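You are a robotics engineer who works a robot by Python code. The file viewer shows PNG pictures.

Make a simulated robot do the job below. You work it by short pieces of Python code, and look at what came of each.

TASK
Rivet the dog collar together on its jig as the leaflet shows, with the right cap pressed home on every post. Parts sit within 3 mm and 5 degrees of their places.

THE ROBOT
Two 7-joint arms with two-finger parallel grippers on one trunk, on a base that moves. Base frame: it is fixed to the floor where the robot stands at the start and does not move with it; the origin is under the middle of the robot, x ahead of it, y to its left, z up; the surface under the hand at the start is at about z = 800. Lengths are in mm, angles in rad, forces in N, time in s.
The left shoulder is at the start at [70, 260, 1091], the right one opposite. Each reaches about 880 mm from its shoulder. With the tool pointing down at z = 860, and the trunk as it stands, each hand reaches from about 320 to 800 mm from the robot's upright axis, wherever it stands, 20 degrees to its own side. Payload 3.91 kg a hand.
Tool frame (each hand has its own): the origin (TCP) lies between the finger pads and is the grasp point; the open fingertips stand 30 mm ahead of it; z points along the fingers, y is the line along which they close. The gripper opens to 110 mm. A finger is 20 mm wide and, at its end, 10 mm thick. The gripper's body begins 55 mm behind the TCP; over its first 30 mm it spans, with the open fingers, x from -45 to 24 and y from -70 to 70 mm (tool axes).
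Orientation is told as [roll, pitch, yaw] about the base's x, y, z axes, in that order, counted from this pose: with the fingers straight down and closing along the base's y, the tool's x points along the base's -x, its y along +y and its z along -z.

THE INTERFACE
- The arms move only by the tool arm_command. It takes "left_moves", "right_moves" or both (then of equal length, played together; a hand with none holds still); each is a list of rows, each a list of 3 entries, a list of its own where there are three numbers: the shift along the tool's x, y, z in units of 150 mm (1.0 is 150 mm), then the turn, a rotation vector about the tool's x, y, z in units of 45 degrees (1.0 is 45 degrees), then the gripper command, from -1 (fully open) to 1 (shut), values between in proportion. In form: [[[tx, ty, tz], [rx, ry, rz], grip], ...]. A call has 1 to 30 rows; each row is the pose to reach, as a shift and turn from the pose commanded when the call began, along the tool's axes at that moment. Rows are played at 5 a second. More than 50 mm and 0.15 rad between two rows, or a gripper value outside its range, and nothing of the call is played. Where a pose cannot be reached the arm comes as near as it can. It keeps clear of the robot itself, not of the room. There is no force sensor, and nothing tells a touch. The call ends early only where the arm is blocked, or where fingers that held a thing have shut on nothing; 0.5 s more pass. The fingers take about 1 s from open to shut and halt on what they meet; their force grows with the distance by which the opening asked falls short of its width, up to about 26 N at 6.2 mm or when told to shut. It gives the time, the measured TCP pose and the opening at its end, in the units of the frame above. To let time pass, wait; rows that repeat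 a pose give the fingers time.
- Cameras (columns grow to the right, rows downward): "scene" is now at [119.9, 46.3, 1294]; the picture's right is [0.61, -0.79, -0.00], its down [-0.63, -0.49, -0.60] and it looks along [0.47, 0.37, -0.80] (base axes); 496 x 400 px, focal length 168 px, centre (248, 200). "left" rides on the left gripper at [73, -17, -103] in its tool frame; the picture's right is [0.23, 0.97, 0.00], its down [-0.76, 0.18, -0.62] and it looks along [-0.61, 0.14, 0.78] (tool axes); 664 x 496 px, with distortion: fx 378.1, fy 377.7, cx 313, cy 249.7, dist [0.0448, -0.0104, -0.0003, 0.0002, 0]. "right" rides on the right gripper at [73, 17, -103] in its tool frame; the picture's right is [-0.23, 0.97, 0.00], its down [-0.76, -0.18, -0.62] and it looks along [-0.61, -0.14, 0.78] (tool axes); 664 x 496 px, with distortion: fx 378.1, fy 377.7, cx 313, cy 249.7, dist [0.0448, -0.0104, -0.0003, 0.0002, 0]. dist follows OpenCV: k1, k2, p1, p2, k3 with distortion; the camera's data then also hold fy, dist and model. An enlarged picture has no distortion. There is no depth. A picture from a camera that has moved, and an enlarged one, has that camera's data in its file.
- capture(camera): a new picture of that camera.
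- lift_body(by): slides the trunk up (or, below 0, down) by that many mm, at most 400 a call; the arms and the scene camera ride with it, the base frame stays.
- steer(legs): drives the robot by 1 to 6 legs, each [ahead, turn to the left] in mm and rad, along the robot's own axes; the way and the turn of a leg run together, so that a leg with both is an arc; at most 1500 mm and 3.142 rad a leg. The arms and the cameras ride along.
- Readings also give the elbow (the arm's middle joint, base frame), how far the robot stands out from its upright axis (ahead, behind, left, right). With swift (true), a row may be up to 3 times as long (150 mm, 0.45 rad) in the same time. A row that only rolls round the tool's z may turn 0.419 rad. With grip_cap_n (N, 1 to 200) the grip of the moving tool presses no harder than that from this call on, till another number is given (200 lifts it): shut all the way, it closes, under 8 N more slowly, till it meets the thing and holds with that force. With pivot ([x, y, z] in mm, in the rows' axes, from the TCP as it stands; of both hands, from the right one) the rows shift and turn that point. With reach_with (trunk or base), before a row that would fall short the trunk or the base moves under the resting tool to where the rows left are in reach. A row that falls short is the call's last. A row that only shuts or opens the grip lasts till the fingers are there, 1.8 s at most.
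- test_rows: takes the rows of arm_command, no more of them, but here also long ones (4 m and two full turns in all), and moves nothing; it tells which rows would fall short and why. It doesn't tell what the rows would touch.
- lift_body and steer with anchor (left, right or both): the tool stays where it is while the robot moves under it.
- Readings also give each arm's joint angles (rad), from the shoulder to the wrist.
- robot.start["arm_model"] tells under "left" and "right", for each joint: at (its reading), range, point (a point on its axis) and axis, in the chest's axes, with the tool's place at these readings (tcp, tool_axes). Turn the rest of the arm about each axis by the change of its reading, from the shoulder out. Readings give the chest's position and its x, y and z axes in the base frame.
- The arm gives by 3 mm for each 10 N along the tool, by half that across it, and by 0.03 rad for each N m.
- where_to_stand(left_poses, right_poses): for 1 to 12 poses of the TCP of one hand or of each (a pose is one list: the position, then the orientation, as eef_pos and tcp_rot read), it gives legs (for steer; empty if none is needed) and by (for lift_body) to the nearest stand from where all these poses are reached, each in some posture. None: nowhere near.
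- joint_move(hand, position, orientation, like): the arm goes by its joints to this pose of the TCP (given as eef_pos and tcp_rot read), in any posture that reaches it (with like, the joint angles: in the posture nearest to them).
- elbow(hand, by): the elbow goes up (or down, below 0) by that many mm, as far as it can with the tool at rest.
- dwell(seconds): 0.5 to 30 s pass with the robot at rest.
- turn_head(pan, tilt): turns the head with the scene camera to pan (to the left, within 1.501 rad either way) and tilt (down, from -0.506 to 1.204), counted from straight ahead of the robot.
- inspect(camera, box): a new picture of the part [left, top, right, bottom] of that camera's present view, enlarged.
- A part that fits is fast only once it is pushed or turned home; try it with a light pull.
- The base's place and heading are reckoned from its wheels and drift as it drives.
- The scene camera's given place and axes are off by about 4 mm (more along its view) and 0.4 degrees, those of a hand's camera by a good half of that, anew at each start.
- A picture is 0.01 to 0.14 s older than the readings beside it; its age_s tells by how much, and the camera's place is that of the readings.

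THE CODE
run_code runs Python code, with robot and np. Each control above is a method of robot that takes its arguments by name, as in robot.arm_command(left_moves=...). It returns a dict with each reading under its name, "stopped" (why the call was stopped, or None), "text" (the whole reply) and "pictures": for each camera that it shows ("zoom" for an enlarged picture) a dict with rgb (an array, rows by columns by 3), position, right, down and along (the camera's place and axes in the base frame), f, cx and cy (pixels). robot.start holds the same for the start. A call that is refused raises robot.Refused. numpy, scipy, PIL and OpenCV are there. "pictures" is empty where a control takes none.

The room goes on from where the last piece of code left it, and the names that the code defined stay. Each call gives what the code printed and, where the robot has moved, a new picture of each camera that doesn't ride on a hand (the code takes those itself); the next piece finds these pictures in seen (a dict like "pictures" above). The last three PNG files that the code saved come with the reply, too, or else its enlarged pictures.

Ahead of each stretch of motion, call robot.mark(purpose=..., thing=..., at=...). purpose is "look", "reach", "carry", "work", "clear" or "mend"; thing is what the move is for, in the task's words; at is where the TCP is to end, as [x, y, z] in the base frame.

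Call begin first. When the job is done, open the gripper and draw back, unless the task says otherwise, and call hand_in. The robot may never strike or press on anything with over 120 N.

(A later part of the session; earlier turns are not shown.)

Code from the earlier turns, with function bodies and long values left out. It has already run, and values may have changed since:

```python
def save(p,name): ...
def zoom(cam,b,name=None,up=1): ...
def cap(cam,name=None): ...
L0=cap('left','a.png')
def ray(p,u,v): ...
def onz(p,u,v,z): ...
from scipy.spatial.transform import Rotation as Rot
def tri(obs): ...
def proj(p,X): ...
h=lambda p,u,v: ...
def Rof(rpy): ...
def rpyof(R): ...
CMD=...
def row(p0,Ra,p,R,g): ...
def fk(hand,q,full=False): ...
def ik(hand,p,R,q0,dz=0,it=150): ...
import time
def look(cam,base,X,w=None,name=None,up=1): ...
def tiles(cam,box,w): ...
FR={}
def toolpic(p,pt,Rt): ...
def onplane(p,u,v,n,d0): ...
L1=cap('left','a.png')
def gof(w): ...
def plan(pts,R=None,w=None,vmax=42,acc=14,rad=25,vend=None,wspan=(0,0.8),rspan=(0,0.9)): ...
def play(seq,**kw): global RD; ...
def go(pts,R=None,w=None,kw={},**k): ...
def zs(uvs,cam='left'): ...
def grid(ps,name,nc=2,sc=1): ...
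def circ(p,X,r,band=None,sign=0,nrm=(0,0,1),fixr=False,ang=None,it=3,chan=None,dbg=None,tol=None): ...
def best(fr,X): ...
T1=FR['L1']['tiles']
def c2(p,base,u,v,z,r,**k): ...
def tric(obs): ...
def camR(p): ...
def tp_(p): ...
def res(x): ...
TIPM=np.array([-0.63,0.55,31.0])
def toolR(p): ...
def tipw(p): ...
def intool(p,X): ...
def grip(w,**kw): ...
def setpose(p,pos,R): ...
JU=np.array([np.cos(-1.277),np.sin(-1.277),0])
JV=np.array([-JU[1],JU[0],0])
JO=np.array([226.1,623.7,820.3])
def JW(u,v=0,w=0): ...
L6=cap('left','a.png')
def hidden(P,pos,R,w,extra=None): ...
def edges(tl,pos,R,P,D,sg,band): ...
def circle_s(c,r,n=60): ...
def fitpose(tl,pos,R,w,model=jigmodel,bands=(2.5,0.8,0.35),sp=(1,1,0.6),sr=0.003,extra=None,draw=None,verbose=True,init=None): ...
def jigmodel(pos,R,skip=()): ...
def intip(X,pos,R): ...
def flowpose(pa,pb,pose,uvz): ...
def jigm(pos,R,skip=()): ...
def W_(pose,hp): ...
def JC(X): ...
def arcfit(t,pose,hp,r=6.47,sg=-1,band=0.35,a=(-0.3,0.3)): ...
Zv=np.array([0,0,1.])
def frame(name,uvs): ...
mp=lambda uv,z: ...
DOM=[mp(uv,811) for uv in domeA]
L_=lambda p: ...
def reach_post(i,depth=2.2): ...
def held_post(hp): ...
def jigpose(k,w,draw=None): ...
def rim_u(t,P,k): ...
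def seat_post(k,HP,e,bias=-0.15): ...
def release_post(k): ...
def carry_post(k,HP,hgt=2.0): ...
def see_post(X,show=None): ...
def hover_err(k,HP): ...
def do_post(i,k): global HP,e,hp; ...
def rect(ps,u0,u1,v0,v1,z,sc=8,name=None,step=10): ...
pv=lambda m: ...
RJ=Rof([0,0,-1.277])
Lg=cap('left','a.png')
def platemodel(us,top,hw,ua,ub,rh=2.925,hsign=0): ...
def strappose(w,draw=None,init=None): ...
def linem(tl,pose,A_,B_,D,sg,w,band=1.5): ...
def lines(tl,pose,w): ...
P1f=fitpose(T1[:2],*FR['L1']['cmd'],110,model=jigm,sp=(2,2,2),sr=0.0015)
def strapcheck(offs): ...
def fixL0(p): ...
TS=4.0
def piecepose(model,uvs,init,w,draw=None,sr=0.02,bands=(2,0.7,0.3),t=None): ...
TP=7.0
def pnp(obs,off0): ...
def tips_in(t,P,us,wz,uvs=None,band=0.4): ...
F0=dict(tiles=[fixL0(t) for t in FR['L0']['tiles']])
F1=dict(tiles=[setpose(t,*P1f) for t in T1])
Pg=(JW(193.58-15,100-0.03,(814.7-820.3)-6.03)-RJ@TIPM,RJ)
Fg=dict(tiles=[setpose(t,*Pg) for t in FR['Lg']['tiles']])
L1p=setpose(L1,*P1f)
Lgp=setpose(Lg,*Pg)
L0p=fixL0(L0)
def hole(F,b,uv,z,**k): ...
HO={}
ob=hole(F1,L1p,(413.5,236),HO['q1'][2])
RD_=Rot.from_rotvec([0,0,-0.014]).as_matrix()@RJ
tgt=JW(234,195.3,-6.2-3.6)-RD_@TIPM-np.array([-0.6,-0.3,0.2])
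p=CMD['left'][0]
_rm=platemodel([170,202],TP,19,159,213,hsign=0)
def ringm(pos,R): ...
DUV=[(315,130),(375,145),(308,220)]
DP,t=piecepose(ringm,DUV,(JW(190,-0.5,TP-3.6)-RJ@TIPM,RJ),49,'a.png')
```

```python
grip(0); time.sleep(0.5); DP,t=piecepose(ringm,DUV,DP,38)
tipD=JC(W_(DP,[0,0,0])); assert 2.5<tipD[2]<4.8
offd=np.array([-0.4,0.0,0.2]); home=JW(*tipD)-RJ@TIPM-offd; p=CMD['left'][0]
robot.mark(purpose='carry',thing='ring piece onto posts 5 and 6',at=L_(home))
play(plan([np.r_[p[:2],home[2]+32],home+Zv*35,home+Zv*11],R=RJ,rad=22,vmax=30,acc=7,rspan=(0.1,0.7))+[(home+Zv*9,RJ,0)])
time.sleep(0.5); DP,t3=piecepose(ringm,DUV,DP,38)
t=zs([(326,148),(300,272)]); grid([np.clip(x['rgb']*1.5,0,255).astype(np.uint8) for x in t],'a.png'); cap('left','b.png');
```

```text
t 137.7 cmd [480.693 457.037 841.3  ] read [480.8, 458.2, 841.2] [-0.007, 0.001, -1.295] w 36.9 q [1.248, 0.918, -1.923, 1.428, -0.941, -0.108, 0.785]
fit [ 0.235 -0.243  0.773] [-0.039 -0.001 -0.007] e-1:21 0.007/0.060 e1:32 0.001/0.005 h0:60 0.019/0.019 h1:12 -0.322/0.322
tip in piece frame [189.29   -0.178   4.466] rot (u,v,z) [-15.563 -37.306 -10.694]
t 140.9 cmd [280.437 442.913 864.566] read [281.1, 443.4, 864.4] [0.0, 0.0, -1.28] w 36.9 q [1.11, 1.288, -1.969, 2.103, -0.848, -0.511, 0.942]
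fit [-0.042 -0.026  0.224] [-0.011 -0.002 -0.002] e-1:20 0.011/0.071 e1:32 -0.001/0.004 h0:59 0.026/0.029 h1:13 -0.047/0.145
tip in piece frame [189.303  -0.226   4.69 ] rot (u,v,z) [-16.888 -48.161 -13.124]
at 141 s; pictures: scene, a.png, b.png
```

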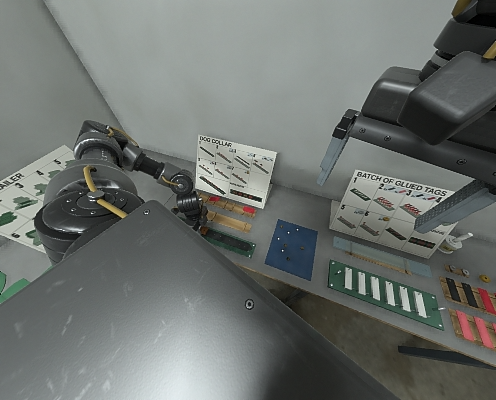

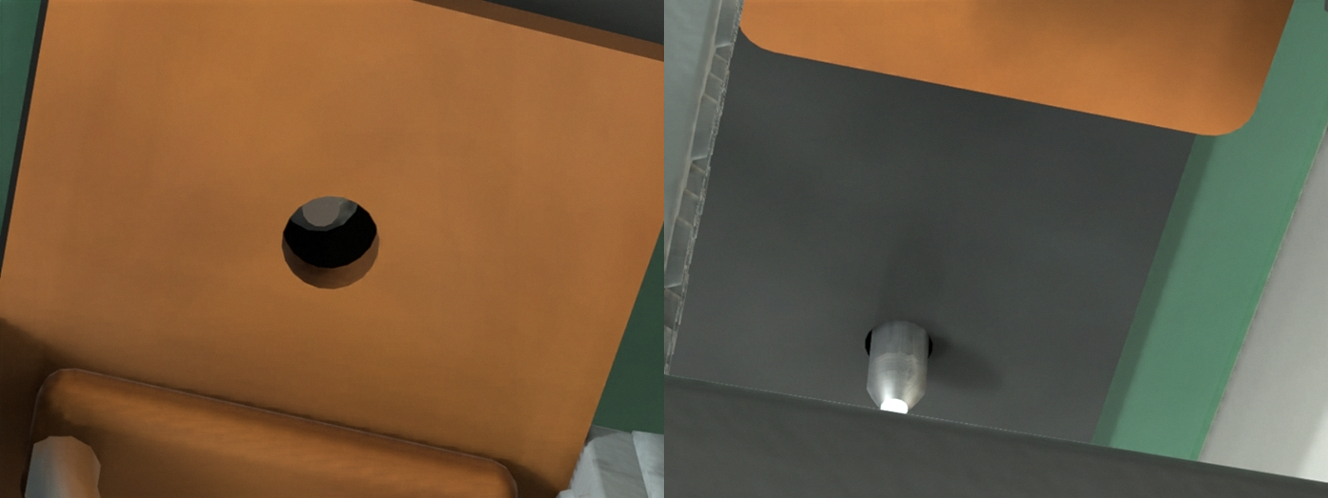

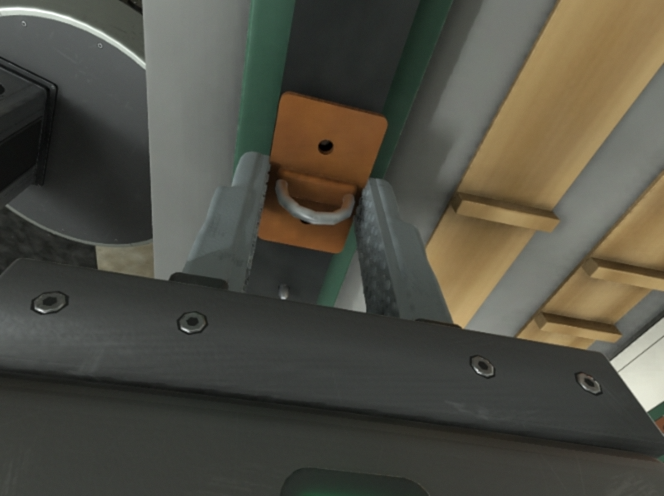

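```python
def ringm(pos,R):
    P,D,s,l=_rm(pos,R); s=s.copy(); s[l=='h1']=1; s[l=='e-1']=-1; k=~((l=='h1')&(D@JU<0.5)); return P[k],D[k],s[k],l[k]
DP,_=piecepose(ringm,DUV,(JW(189.3,0,3.7)-RJ@TIPM,RJ),38,'a.png',sr=0.01,bands=(0.8,0.5,0.3),t=t3)
d=tips_in(t,DP,[170],2.8,[(321,209)])
tp=setpose(t[1],*DP)
for dz in (8,8.5,9,9.5): print(dz,JC(onz(tp,899-664,344,JO[2]+4-dz)),JC(onz(tp,1195-664,135,JO[2]+4-dz)),JC(onz(setpose(t[0],*DP),321,209,JO[2]+11.7-dz)))
```

```text
fit [ 0.038  0.016 -0.072] [-0.007  0.004 -0.002] e-1:21 -0.006/0.007 e1:33 0.002/0.002 h0:60 -0.003/0.010 h1:18 -0.002/0.016
tip in piece frame [189.295   0.041   3.628] rot (u,v,z) [-6.164 -5.818 -1.711]
tip [-0.268 -0.6   -0.   ] 0.55
8 [254.582  -0.776  -4.   ] [226.047  18.095  -4.   ] [169.383  -0.708   3.7  ]
8.5 [255.075  -0.72   -4.5  ] [226.439  18.218  -4.5  ] [169.586  -0.649   3.2  ]
9 [255.568  -0.664  -5.   ] [226.831  18.34   -5.   ] [169.789  -0.59    2.7  ]
9.5 [256.061  -0.608  -5.5  ] [227.223  18.463  -5.5  ] [169.992  -0.53    2.2  ]
at 141 s; pictures: a.png
```

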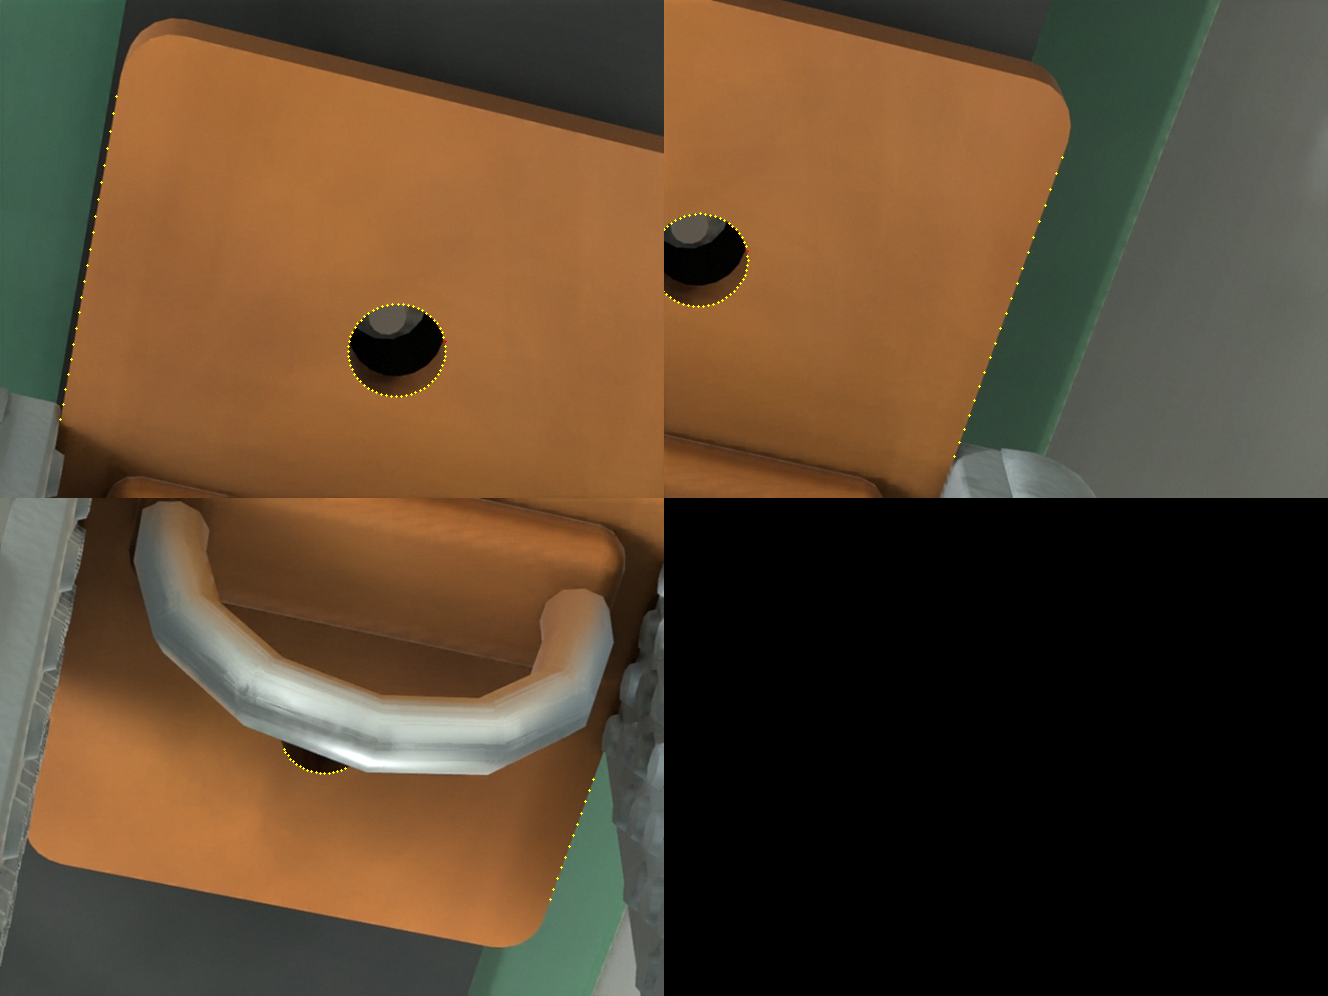

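```python
p=CMD['left'][0]-JU*0.15-JV*0.55
play([(p-Zv*z,RJ,0) for z in (0.6,1.9,3.4,5.1,6.8,8.1)])
time.sleep(0.5); t=zs([(326,148)]); d=tips_in(t,DP,[170],11.4,band=1.0); SHOW=list(t)
grid(SHOW,'a.png'); assert np.hypot(*d[:2])<1.1
robot.mark(purpose='clear',thing='ring piece on posts 5 and 6',at=L_(CMD['left'][0]))
grip(50); time.sleep(0.5); t=zs([(326,148)]); SHOW+=t; grid(SHOW,'a.png')
DP2,_=piecepose(ringm,DUV,DP,50,sr=0.01,bands=(1.5,0.6,0.3)); tips_in(t,DP2,[170],11.7,band=1.0)
# patch outline from the level one
rect([F1['tiles'][8]],315,390,165,225,HO['q1'][2],12,'b.png',5)
grid([FR['Lg']['tiles'][i] for i in (0,1,5)]+[T1[6]],'c.png')
```

```text
t 142.4 cmd [279.867 442.897 856.466] read [280.3, 442.3, 856.6] [0.0, 0.002, -1.276] w 36.9 q [1.089, 1.278, -1.972, 2.086, -0.822, -0.517, 0.927]
tip [-0.09   0.433 -0.   ] 0.73
t 143.2 cmd [279.867 442.897 856.466] read [280.0, 442.6, 856.3] [0.0, 0.002, -1.276] w 49.9 q [1.089, 1.278, -1.972, 2.084, -0.82, -0.515, 0.925]
fit [-0.43   0.644  0.64 ] [ 0.005 -0.001 -0.001] e-1:33 -0.002/0.002 e1:49 -0.002/0.007 h0:51 -0.010/0.021 h1:8 -0.017/0.037
tip in piece frame [188.554  -0.184   4.269] rot (u,v,z) [-3.379 -1.105 -2.47 ]
tip [-0.079  0.484  0.   ] 0.79
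at 143 s; pictures: scene, a.png, b.png, c.png
```

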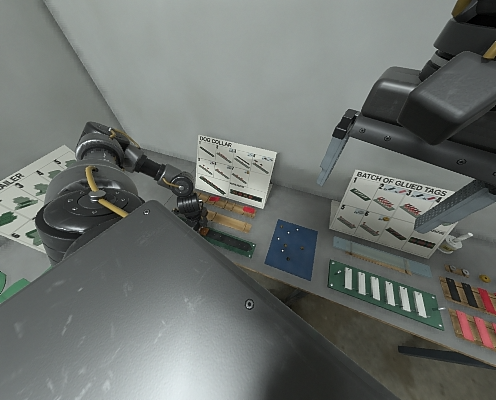

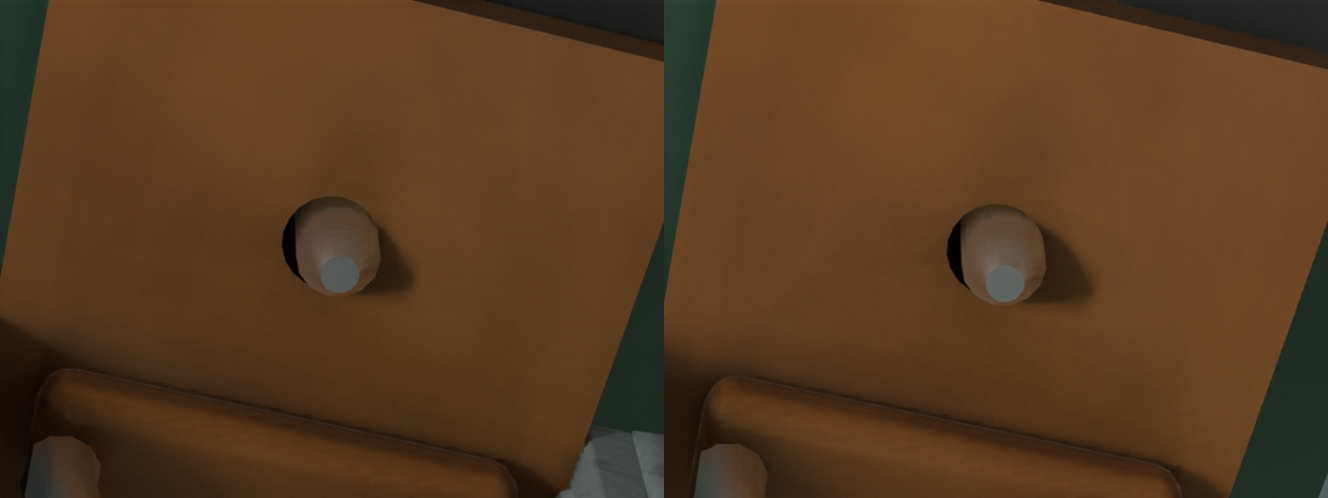

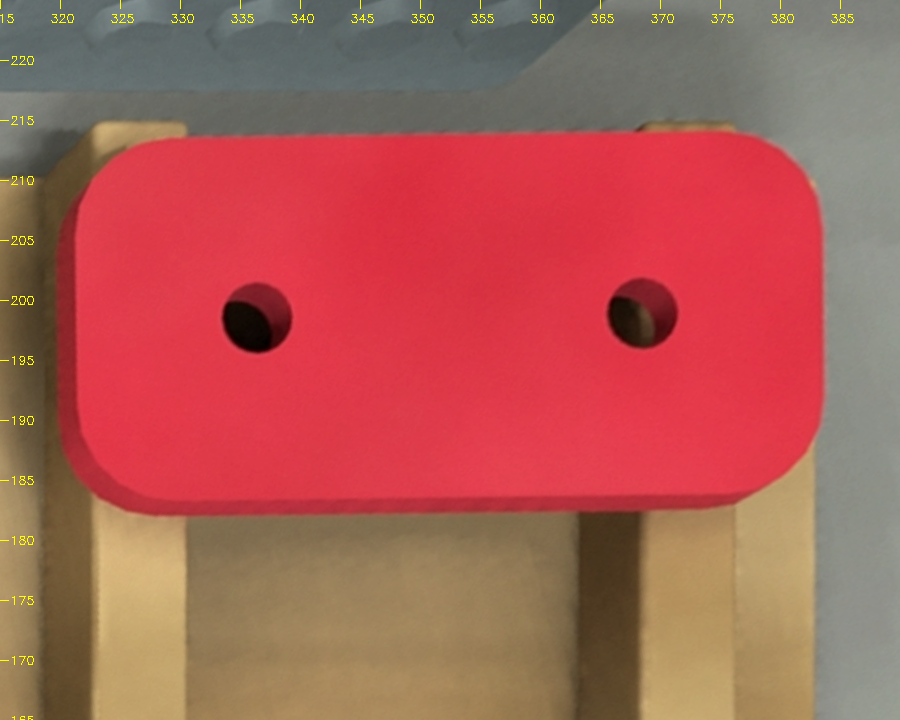

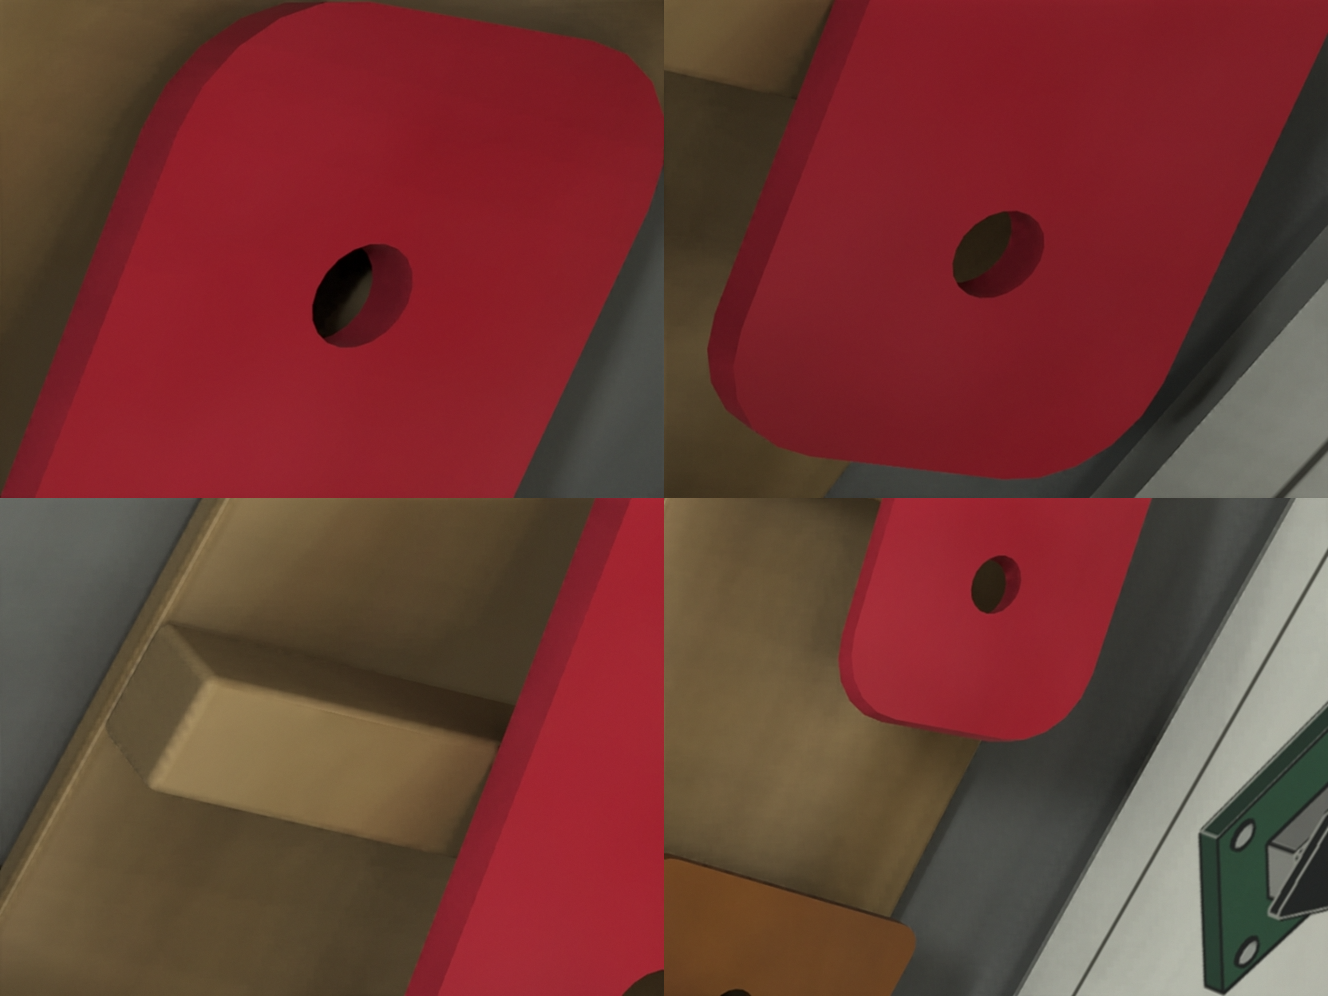

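```python
ex=HO['r2']-HO['r1']; ex/=np.linalg.norm(ex); ez=np.cross(ex,JV); ez/=np.linalg.norm(ez); ey=np.cross(ez,ex)
Q_=np.c_[ex,ey,ez]@np.c_[JU,JV,Zv].T; RT=Q_@RJ; print(rpyof(RT))
ctr=(HO['r1']+HO['r2'])/2
tip=ctr-ex*9.5-ez*3.4; tgt=tip-RT@TIPM-np.array([-0.6,0.2,0.2]); p=CMD['left'][0]; print(JC(tip))
seq=plan([p+Zv*50,tgt+ez*58,tgt],R=RT,w=42,rad=25,vmax=35,acc=9,rspan=(0.15,0.75),wspan=(0.2,0.7))
print(robot.test_rows(left_moves=[row(*CMD['left'],a,b,gof(c)) for a,b,c in seq])['text'])
robot.mark(purpose='reach',thing='first red patch, tilted on its rack',at=L_(tgt))
play(seq); time.sleep(0.5); cap('left','a.png')
def patchmodel(u0):
    m0=platemodel([u0,u0+32],TP,15,u0-6,u0+38,hsign=1)
    def m(pos,R):
        P,D,s,l=m0(pos,R); vs=np.arange(-6,6.1,0.8)
        E=np.array([JW(u0+47,v,TP) for v in vs])
        return np.r_[P,E],np.r_[D,np.tile(JU,(len(E),1))],np.r_[s,np.zeros(len(E),int)],np.r_[l,['end']*len(E)]
    return m
pm1=patchmodel(85); PU=[(330,165),(305,245)]
PP,t=piecepose(pm1,PU,(JW(91.5,0,TP-3.4)-RJ@TIPM,RJ),42,'b.png',sr=0.03)
```

```text
[-0.017 -0.27  -1.213]
[138.792 198.821 -13.513]
every row is in reach
t 146.4 cmd [454.07  556.529 836.303] read [454.0, 557.2, 836.3] [-0.018, -0.268, -1.211] w 42.9 q [1.155, 1.105, -1.925, 1.194, -0.698, 0.314, 0.532]
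fit [ 0.695  0.307 -1.616] [-0.009  0.006 -0.016] e-1:29 0.004/0.004 e1:44 0.001/0.012 end:16 0.019/0.019 h0:60 -0.012/0.012 h1:38 -0.033/0.033
tip in piece frame [91.408  0.754  1.984] rot (u,v,z) [ -7.968  -6.531 -16.299]
at 146 s; pictures: scene, a.png, b.png
```

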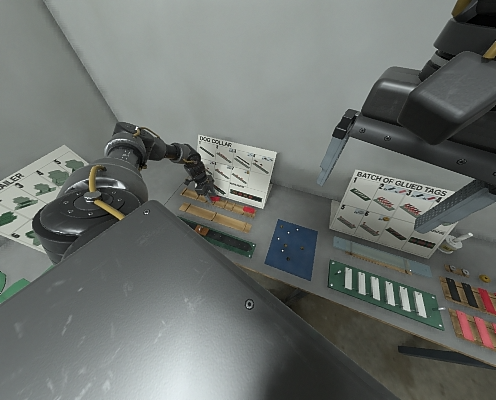

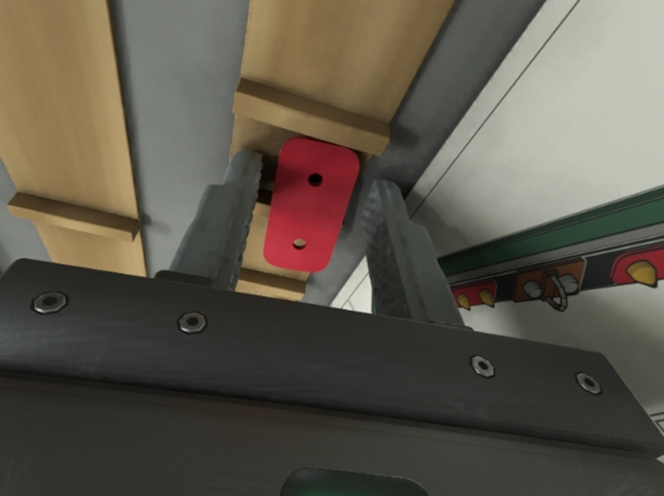

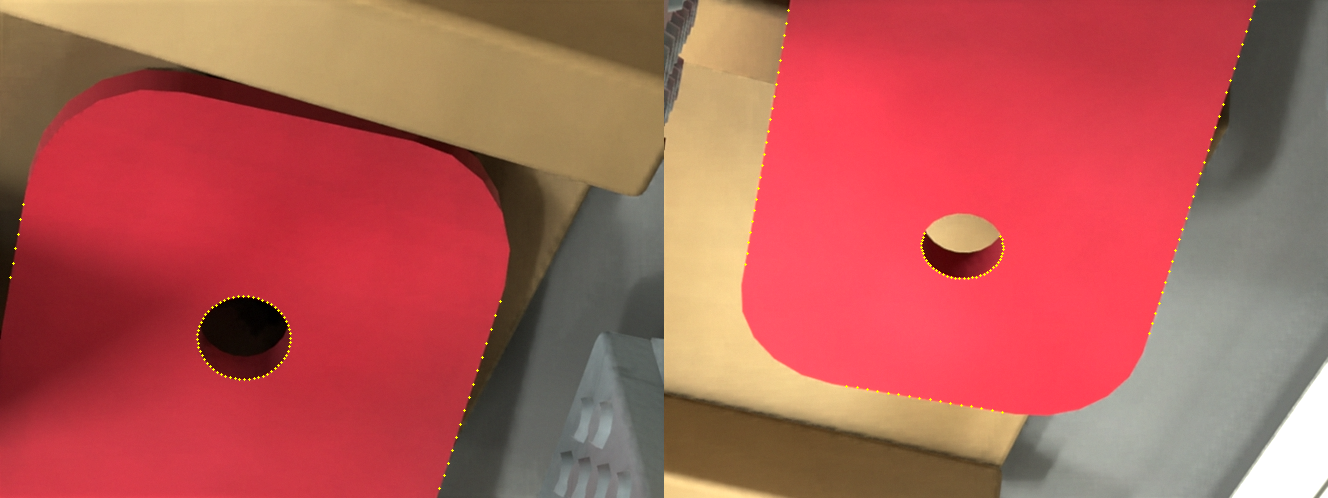

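```python
RT2=Rot.from_rotvec(ez*0.013).as_matrix()@RT; p=CMD['left'][0]+ez*1.3-ey*0.6
play([(p,RT2,39),(p,RT2,36),(p,RT2,0)])
time.sleep(0.5); PU=[(322,165),(305,245)]
PP,t=piecepose(pm1,PU,(JW(91.4,0,3.4)-RJ@TIPM,RJ),30,sr=0.012,bands=(1.3,0.6,0.3))
tipP=JC(W_(PP,[0,0,0])); assert 2<tipP[2]<4.9
def carry_patch(tipP,u0,name,off=np.array([-0.4,0.1,0.0])):
    home=JW(*tipP)-RJ@TIPM-off; p=CMD['left'][0]
    robot.mark(purpose='carry',thing=name,at=L_(home))
    play(plan([np.r_[p[:2],home[2]+36],home+Zv*40,home+Zv*11],R=RJ,rad=22,vmax=30,acc=7,rspan=(0.08,0.65))+[(home+Zv*9,RJ,0)])
    time.sleep(0.5)
carry_patch(tipP,85,'first red patch onto posts 3 and 4')
PP,t=piecepose(pm1,PU,PP,30,'a.png',sr=0.012,bands=(0.7,0.4,0.3)); Lp=cap('left','b.png')
```

```text
t 147.4 cmd [453.406 556.654 837.566] read [454.5, 556.8, 837.1] [-0.02, -0.269, -1.201] w 29.3 q [1.155, 1.107, -1.92, 1.197, -0.7, 0.311, 0.541]
fit [-0.088  0.418 -0.78 ] [-0.006  0.006 -0.002] e-1:3 0.055/0.055 e1:22 0.010/0.010 end:16 0.018/0.018 h0:60 -0.010/0.011 h1:41 -0.034/0.034
tip in piece frame [90.974  0.037  2.62 ] rot (u,v,z) [-7.399 -3.622 -1.829]
t 150.7 cmd [252.171 536.978 862.92 ] read [253.0, 536.5, 862.2] [-0.004, -0.004, -1.276] w 29.3 q [1.08, 1.491, -1.981, 1.95, -0.71, -0.33, 0.611]
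fit [-0.034  0.03   0.089] [-0.001  0.005  0.   ] e-1:3 0.077/0.077 e1:22 0.008/0.008 end:16 0.040/0.040 h0:54 -0.010/0.016 h1:60 -0.011/0.031
tip in piece frame [90.936  0.013  2.709] rot (u,v,z) [-12.838  -2.661  -1.767]
at 151 s; pictures: scene, a.png, b.png
```

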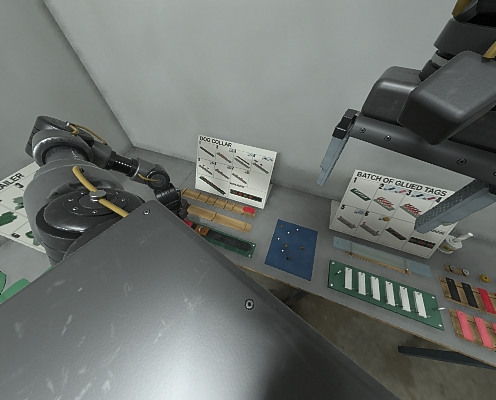

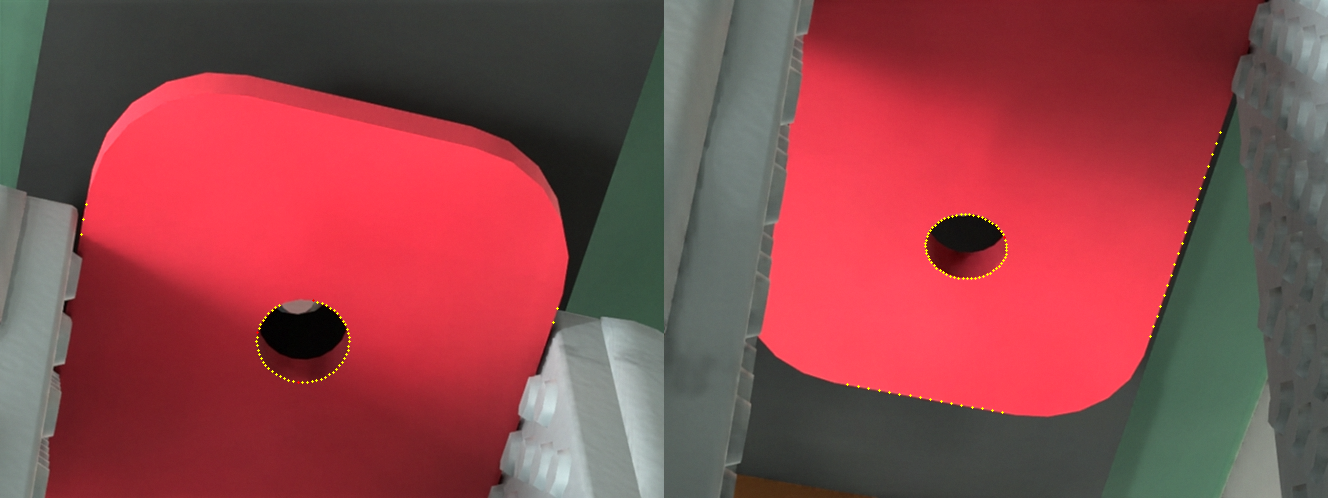

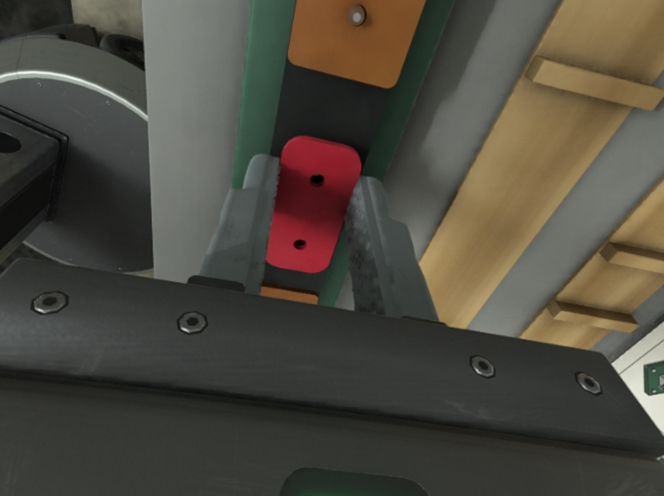

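```python
def strap_edges(pos,R):
    us=np.arange(-10,400,1.0); P=np.array([JW(u,s*19,TS) for s in (-1,1) for u in us]); D=np.array([JV*s for s in (-1,1) for u in us]); l=np.array(['e%d'%s for s in (-1,1) for u in us])
    u=(P-JO)@JU; k=((u>56)&(u<150))|(u>230); return P[k],D[k],np.ones(k.sum(),int),l[k]
def patch_offset(PP,t,uprev):
    tipP=W_(PP,[0,0,0]); P0=(tipP+Zv*9-RJ@TIPM,RJ)
    t2=zs([(290,90),(385,105),tuple(proj(setpose(L6,*P0),JW(uprev,0,11.7))[0])])
    Pj=fitpose(t2[:2]+t[:1],*P0,30,model=lambda p,R:tuple(a[(strap_edges(p,R)[0]-tipP)@JU<-10] for a in strap_edges(p,R)),bands=(1.5,0.6,0.3),sp=(2,2,2),sr=0.002)
    X=circ(setpose(t2[2],*Pj),JW(uprev,0,11.7),1.14,band=1.0,sign=0,dbg=(dbg:=[])); du=JC(X[0])[0]-uprev; print('prev tip',JC(X[0]),X[1:])
    e=(W_(Pj,[0,0,0])-tipP)@np.c_[JU,JV,Zv]-[du,0,0]; print('hand error',e); grid(dbg+[t2[2]],'c.png'); return e
e=patch_offset(PP,t,32.2); print(JC(onz(setpose(t[0],*PP),298,299,JO[2]+11.7-e[2])))
```

```text
fit [ 0.575  0.174 -0.566] [ 0.  0. -0.] e-1:25 0.003/0.007 e1:25 -0.001/0.004
prev tip [31.377 -0.139 11.7  ] (np.float64(1.1375974063753111), np.float64(1.0))
hand error [0.823 0.6   8.434]
[84.041 -0.582  3.266]
at 151 s; pictures: c.png
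```

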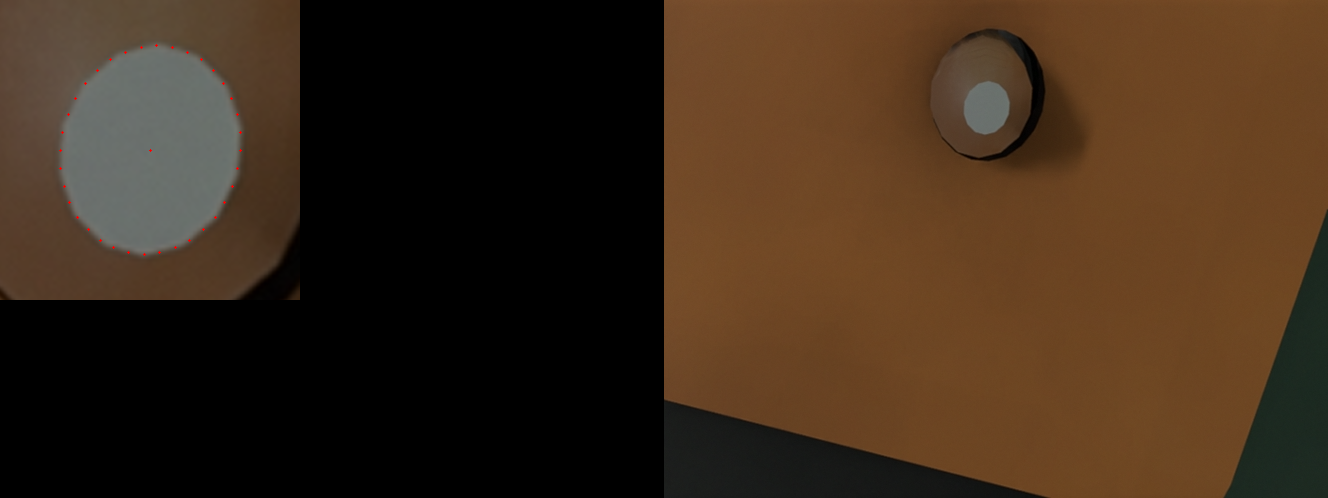

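```python
def seat_patch(PP,e,u0,model,name):
    tipP=JC(W_(PP,[0,0,0])); gap=max(4-tipP[2],0)+0.3; dz=e[2]-gap
    p=CMD['left'][0]-(JU*e[0]+JV*e[1])*0.65
    play([(p-Zv*dz*f,RJ,0) for f in (0.05,0.2,0.4,0.62,0.84,1)])
    time.sleep(0.5); uv=[tuple(proj(setpose(L6,*PP),JW(u,0,TP))[0]) for u in (u0,u0+32)]
    t=zs(uv); SHOW[:]=t; grid(SHOW,'a.png')
    def tips(t,P,wz):
        o=[JC(circ(setpose(t[i],*P),JW(u,0,wz),1.14,sign=-1,chan=(-0.5,0.5,0.5),band=1.0,fixr=True)[0])-[u,0,wz] for i,u in enumerate((u0,u0+32))]; print('tips',o); return np.mean(o,0)
    d=tips(t,PP,11.7-gap); assert np.hypot(*d[:2])<1.2
    robot.mark(purpose='clear',thing=name,at=L_(CMD['left'][0]))
    grip(42); time.sleep(0.5); t=zs(uv); SHOW.extend(t); grid(SHOW,'a.png')
    P2,_=piecepose(model,None,(PP[0]+Zv*gap,PP[1]),42,sr=0.01,bands=(1.5,0.6,0.3),t=t); tips(t,P2,11.7)
seat_patch(PP,e,85,pm1,'first red patch on posts 3 and 4')
```

```text
t 152.1 cmd [251.643 537.377 856.077] read [251.8, 538.1, 855.5] [-0.004, -0.002, -1.276] w 29.3 q [1.063, 1.477, -1.988, 1.93, -0.684, -0.328, 0.6]
tips [array([ 0.303, -0.132, -0.   ]), array([ 0.443, -0.124, -0.   ])]
t 153.0 cmd [251.643 537.377 856.077] read [251.7, 538.0, 855.3] [-0.002, 0.0, -1.275] w 42.4 q [1.061, 1.478, -1.988, 1.934, -0.681, -0.333, 0.602]
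fit [ 0.207 -0.261 -0.984] [ 0.001 -0.002  0.001] e-1:44 0.006/0.011 e1:44 -0.005/0.006 end:16 0.012/0.012 h0:41 -0.019/0.027 h1:46 0.027/0.050
tip in piece frame [91.246  0.135  3.316] rot (u,v,z) [-10.294  -2.163  -0.872]
tips [array([0.153, 0.   , 0.   ]), array([0.11 , 0.015, 0.   ])]
at 153 s; pictures: scene, a.png
```

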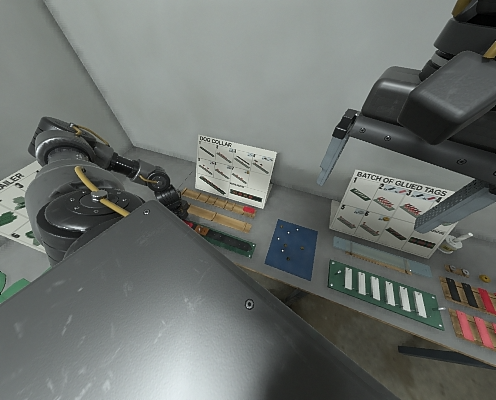

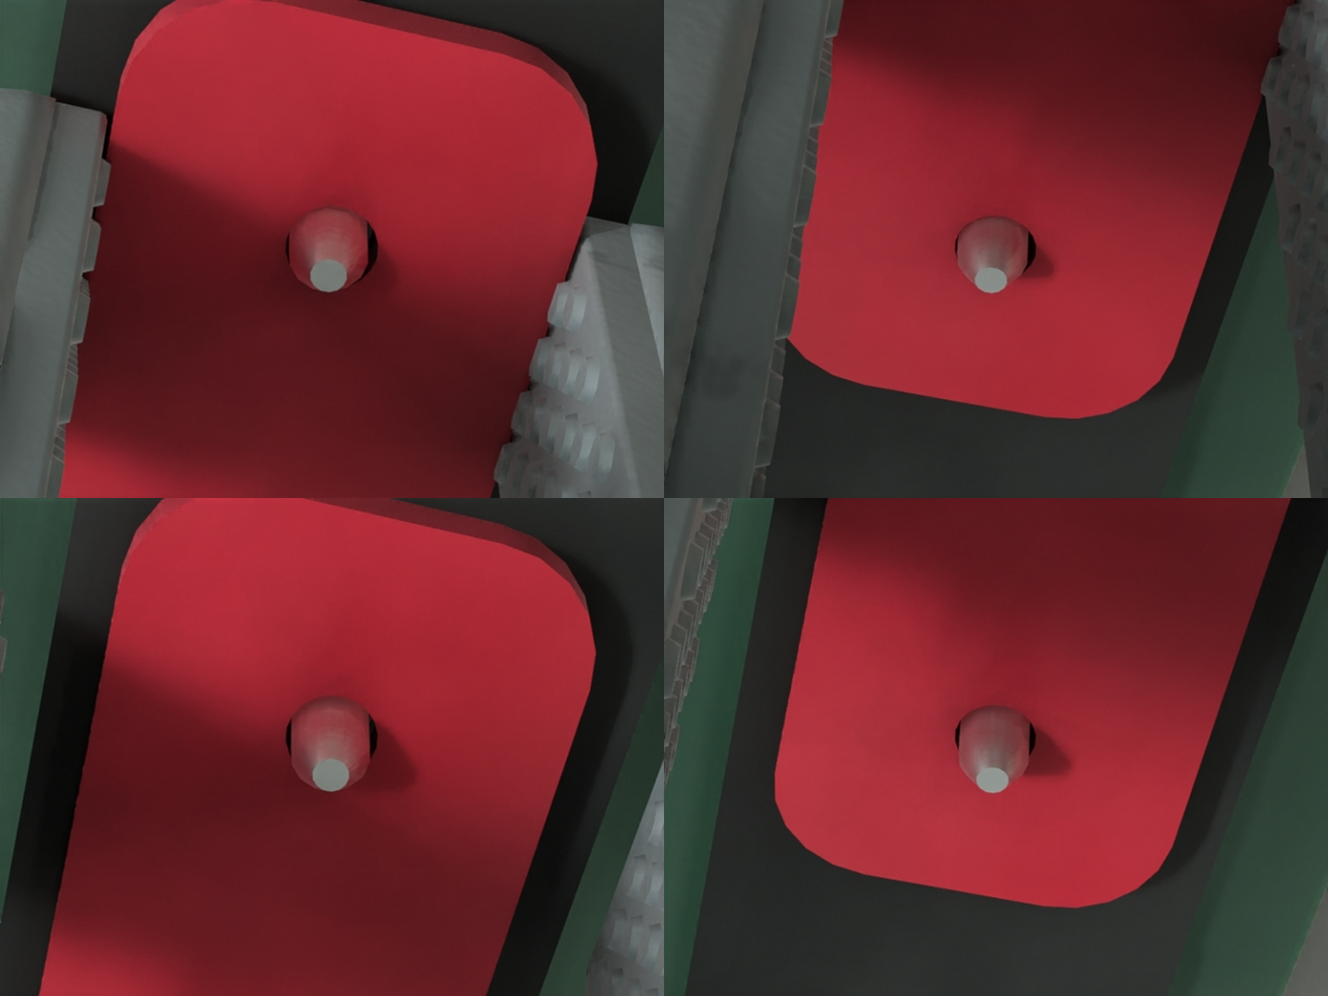

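```python
RQ=Rot.from_rotvec([0,0,0.011]).as_matrix()@RJ
tgt=JW(349,198.8,-6.6-3.5)-RQ@TIPM-np.array([-0.5,0.2,0.0]); p=CMD['left'][0]
robot.mark(purpose='reach',thing='second red patch on its rack',at=L_(tgt))
go([p+Zv*50,np.r_[tgt[:2],p[2]+40],tgt],R=RQ,w=42,rad=28,vmax=40,acc=11)
time.sleep(0.5); pm2=patchmodel(255); PU=[(325,155),(308,235)]
PP,t=piecepose(pm2,PU,(JW(267.6,0,3.5)-RJ@TIPM,RJ),42,'a.png',sr=0.012)
e=JC(W_(PP,[0,0,0])); assert abs(e[1])<3 and 1<e[2]<6
if abs(e[2]-3.6)>0.8 or abs(e[1])>1.2:
    p=CMD['left'][0]-Zv*(e[2]-3.6)-JV*e[1]*0.7; play([(p,RQ,39),(p,RQ,36),(p,RQ,0)])
else: grip(0)
time.sleep(0.5)
PP,t=piecepose(pm2,PU,(JW(e[0],0,3.6)-RJ@TIPM,RJ),30,sr=0.012,bands=(1.5,0.6,0.3))
tipP=JC(W_(PP,[0,0,0])); assert 2<tipP[2]<4.9
carry_patch(tipP,255,'second red patch onto posts 7 and 8',off=np.array([0,-0.2,-0.3]))
PP,t=piecepose(pm2,PU,PP,30,'a.png',sr=0.012,bands=(0.7,0.4,0.3)); Lp=cap('left','b.png')
```

```text
t 156.4 cmd [517.234 347.46  841.2  ] read [517.7, 346.8, 841.6] [-0.005, 0.001, -1.266] w 42.4 q [1.25, 0.695, -1.874, 1.417, -1.023, -0.169, 1.018]
fit [ 1.284 -0.768 -0.287] [-0.006  0.006 -0.003] e-1:44 0.003/0.015 e1:44 0.007/0.015 end:16 0.024/0.024 h0:60 -0.015/0.016 h1:60 -0.003/0.019
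tip in piece frame [268.707   1.007   3.213] rot (u,v,z) [-7.508 -3.975 -2.958]
t 157.3 cmd [517.234 347.46  841.2  ] read [517.2, 346.8, 842.6] [-0.003, 0.001, -1.266] w 28.9 q [1.248, 0.695, -1.874, 1.419, -1.023, -0.173, 1.019]
fit [ 0.01   0.155 -0.077] [-0.005  0.005 -0.003] e-1:10 0.023/0.023 e1:22 0.003/0.015 end:16 0.024/0.024 h0:60 -0.013/0.014 h1:60 -0.014/0.019
tip in piece frame [268.561   0.055   3.523] rot (u,v,z) [-6.441 -3.748 -2.999]
t 160.7 cmd [303.215 367.306 864.123] read [302.7, 367.9, 863.3] [0.0, 0.002, -1.273] w 28.9 q [1.131, 1.061, -1.95, 2.162, -0.997, -0.592, 1.262]
fit [ 0.    -0.004 -0.006] [-0.     0.003 -0.   ] e-1:10 0.034/0.034 e1:22 -0.000/0.000 end:16 0.038/0.038 h0:60 -0.013/0.014 h1:52 -0.012/0.030
tip in piece frame [268.565   0.054   3.517] rot (u,v,z) [-8.854 -3.086 -3.099]
at 161 s; pictures: scene, a.png, b.png
```

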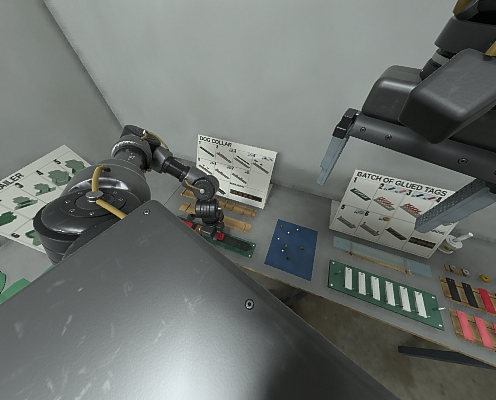

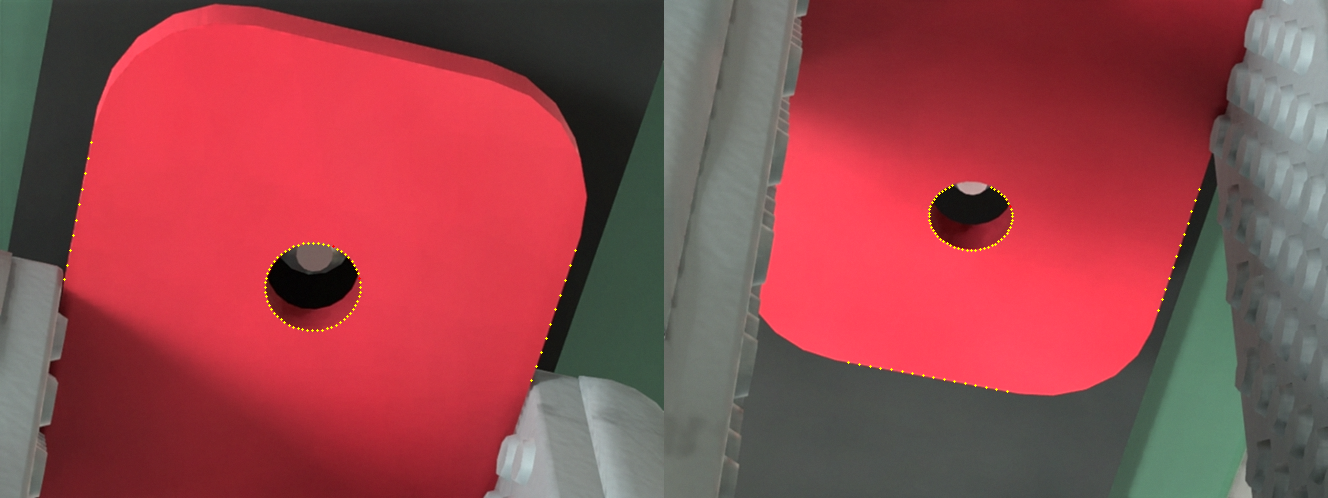

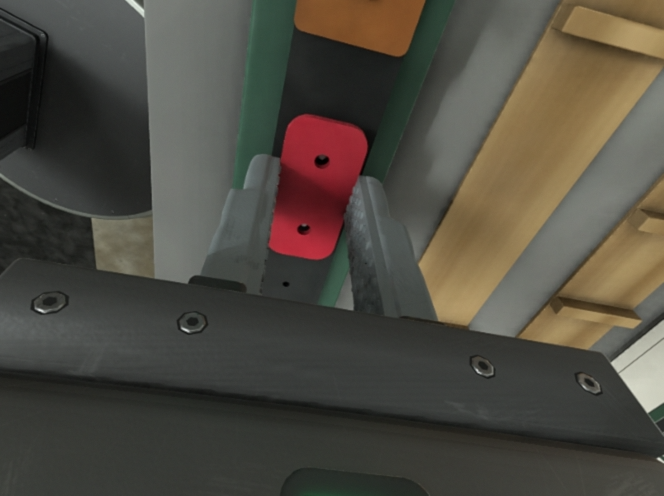

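```python
tipP=W_(PP,[0,0,0]); P0=(tipP+Zv*9-RJ@TIPM,RJ); t2=zs([(295,70),(390,90)])
Pj=fitpose(t2+t[:1],*P0,30,model=lambda p,R:tuple(a[(strap_edges(p,R)[0]-tipP)@JU<-10] for a in strap_edges(p,R)),bands=(1.5,0.6,0.3),sp=(2,2,2),sr=0.002)
e=(W_(Pj,[0,0,0])-tipP)@np.c_[JU,JV,Zv]
a=JC(onz(setpose(t[0],*PP),314.5,257,JO[2]+11.7-e[2])); b=JC(onz(setpose(t[1],*PP),971.5-664,182,JO[2]+11.7-e[2])); print(e,a,b)
e[0]=-((a[0]-255)+(b[0]-287))/2; e[1]=-(a[1]+b[1])/2
seat_patch(PP,e,255,pm2,'second red patch on posts 7 and 8')
```

```text
fit [-0.116 -0.035 -0.658] [-0.    -0.     0.001] e-1:27 0.005/0.009 e1:28 0.003/0.015
[ 0.    -0.122  8.342] [254.65    0.043   3.358] [286.577  -0.144   3.358]
t 162.2 cmd [303.111 367.537 856.563] read [302.9, 368.1, 855.9] [0.0, 0.002, -1.273] w 28.9 q [1.112, 1.059, -1.95, 2.14, -0.974, -0.595, 1.236]
tips [array([ 0.159, -0.343, -0.   ]), array([ 0.183, -0.318, -0.   ])]
t 163.0 cmd [303.111 367.537 856.563] read [303.9, 368.2, 855.4] [0.0, 0.002, -1.273] w 42.1 q [1.112, 1.056, -1.95, 2.14, -0.976, -0.597, 1.239]
fit [-0.078 -0.156 -0.452] [ 0.002 -0.002  0.005] e-1:44 0.010/0.013 e1:44 -0.002/0.014 end:16 0.005/0.005 h0:39 -0.024/0.046 h1:28 -0.027/0.065
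tip in piece frame [268.692  -0.066   3.848] rot (u,v,z) [-5.878 -1.613  1.555]
tips [array([-0.456,  0.289,  0.   ]), array([-0.492,  0.45 ,  0.   ])]
at 163 s; pictures: scene, a.png
```

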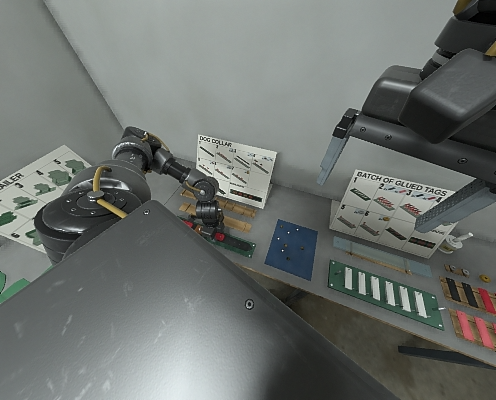

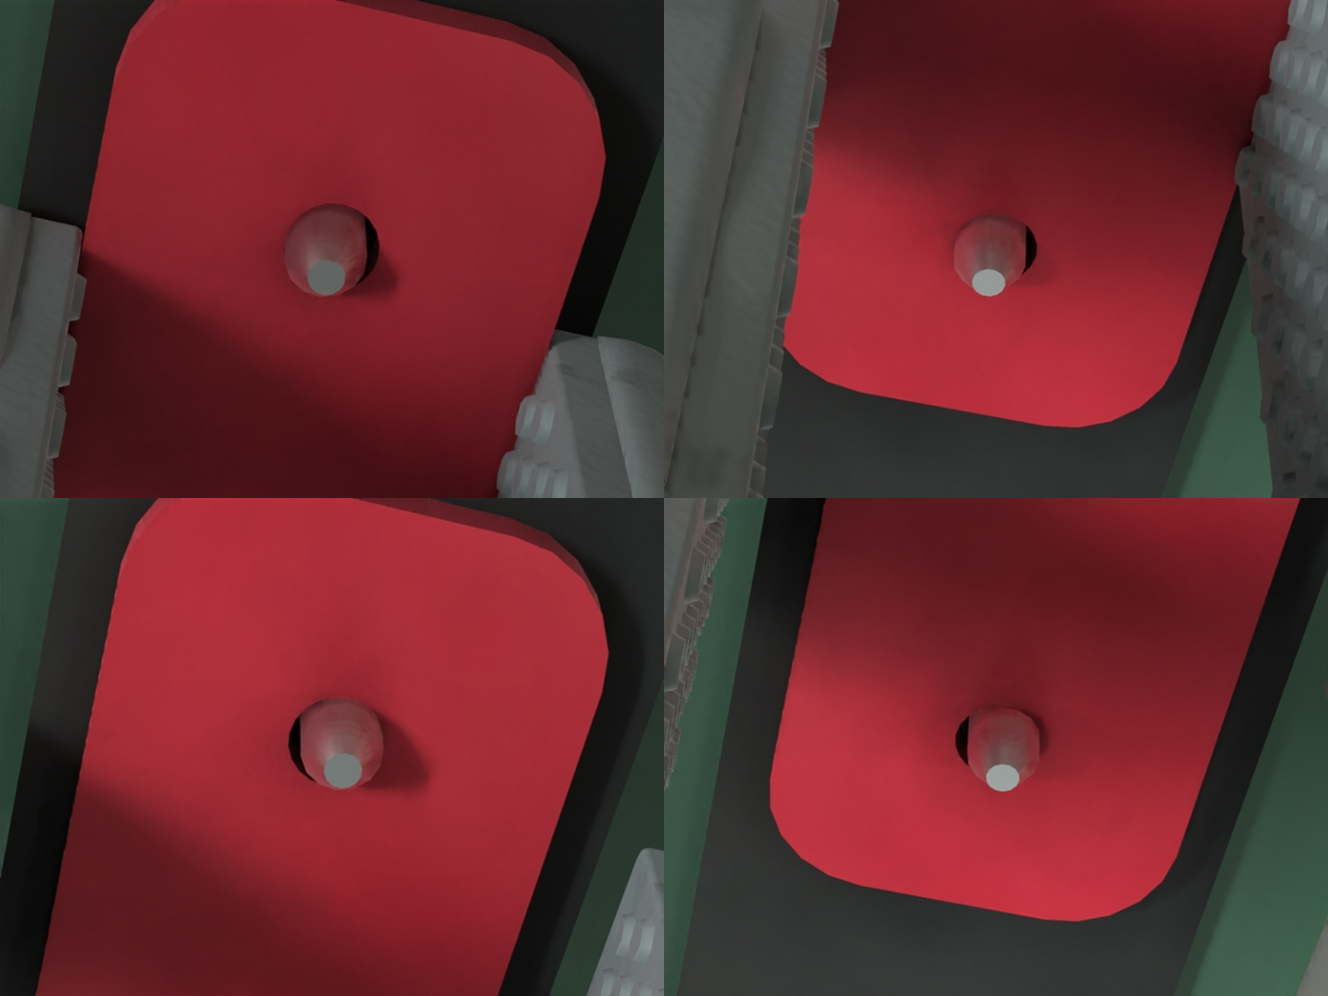

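```python
ZM=804.1
def reach_cap(xy,name,hx=1.0,yaw=0,depth=1.7):
    R=Rot.from_rotvec([0,0,yaw]).as_matrix()@RJ
    tgt=np.r_[xy,ZM]-R@(TIPM+[hx,0,depth])-JU*0.8; p=CMD['left'][0]
    robot.mark(purpose='reach',thing=name,at=L_(tgt))
    play(plan([np.r_[p[:2],912],np.r_[tgt[:2],900],tgt+Zv*2],R=R,w=25,rad=32,rspan=(0.15,0.75),wspan=(0.1,0.6))+[(tgt,R,25)])
    time.sleep(0.5); return zs([(318,185)])[0]
t=reach_cap(DOM[0],'first dome cap on the mat',yaw=0.65)
grid([t],'a.png',1,2); Lc=cap('left','b.png')
```

```text
t 166.3 cmd [436.483  90.203 836.8  ] read [436.1, 90.0, 835.4] [0.001, -0.003, -0.626] w 24.1 q [1.216, 0.192, -1.929, 1.592, -1.147, -0.365, 2.332]
at 166 s; pictures: scene, a.png, b.png
```

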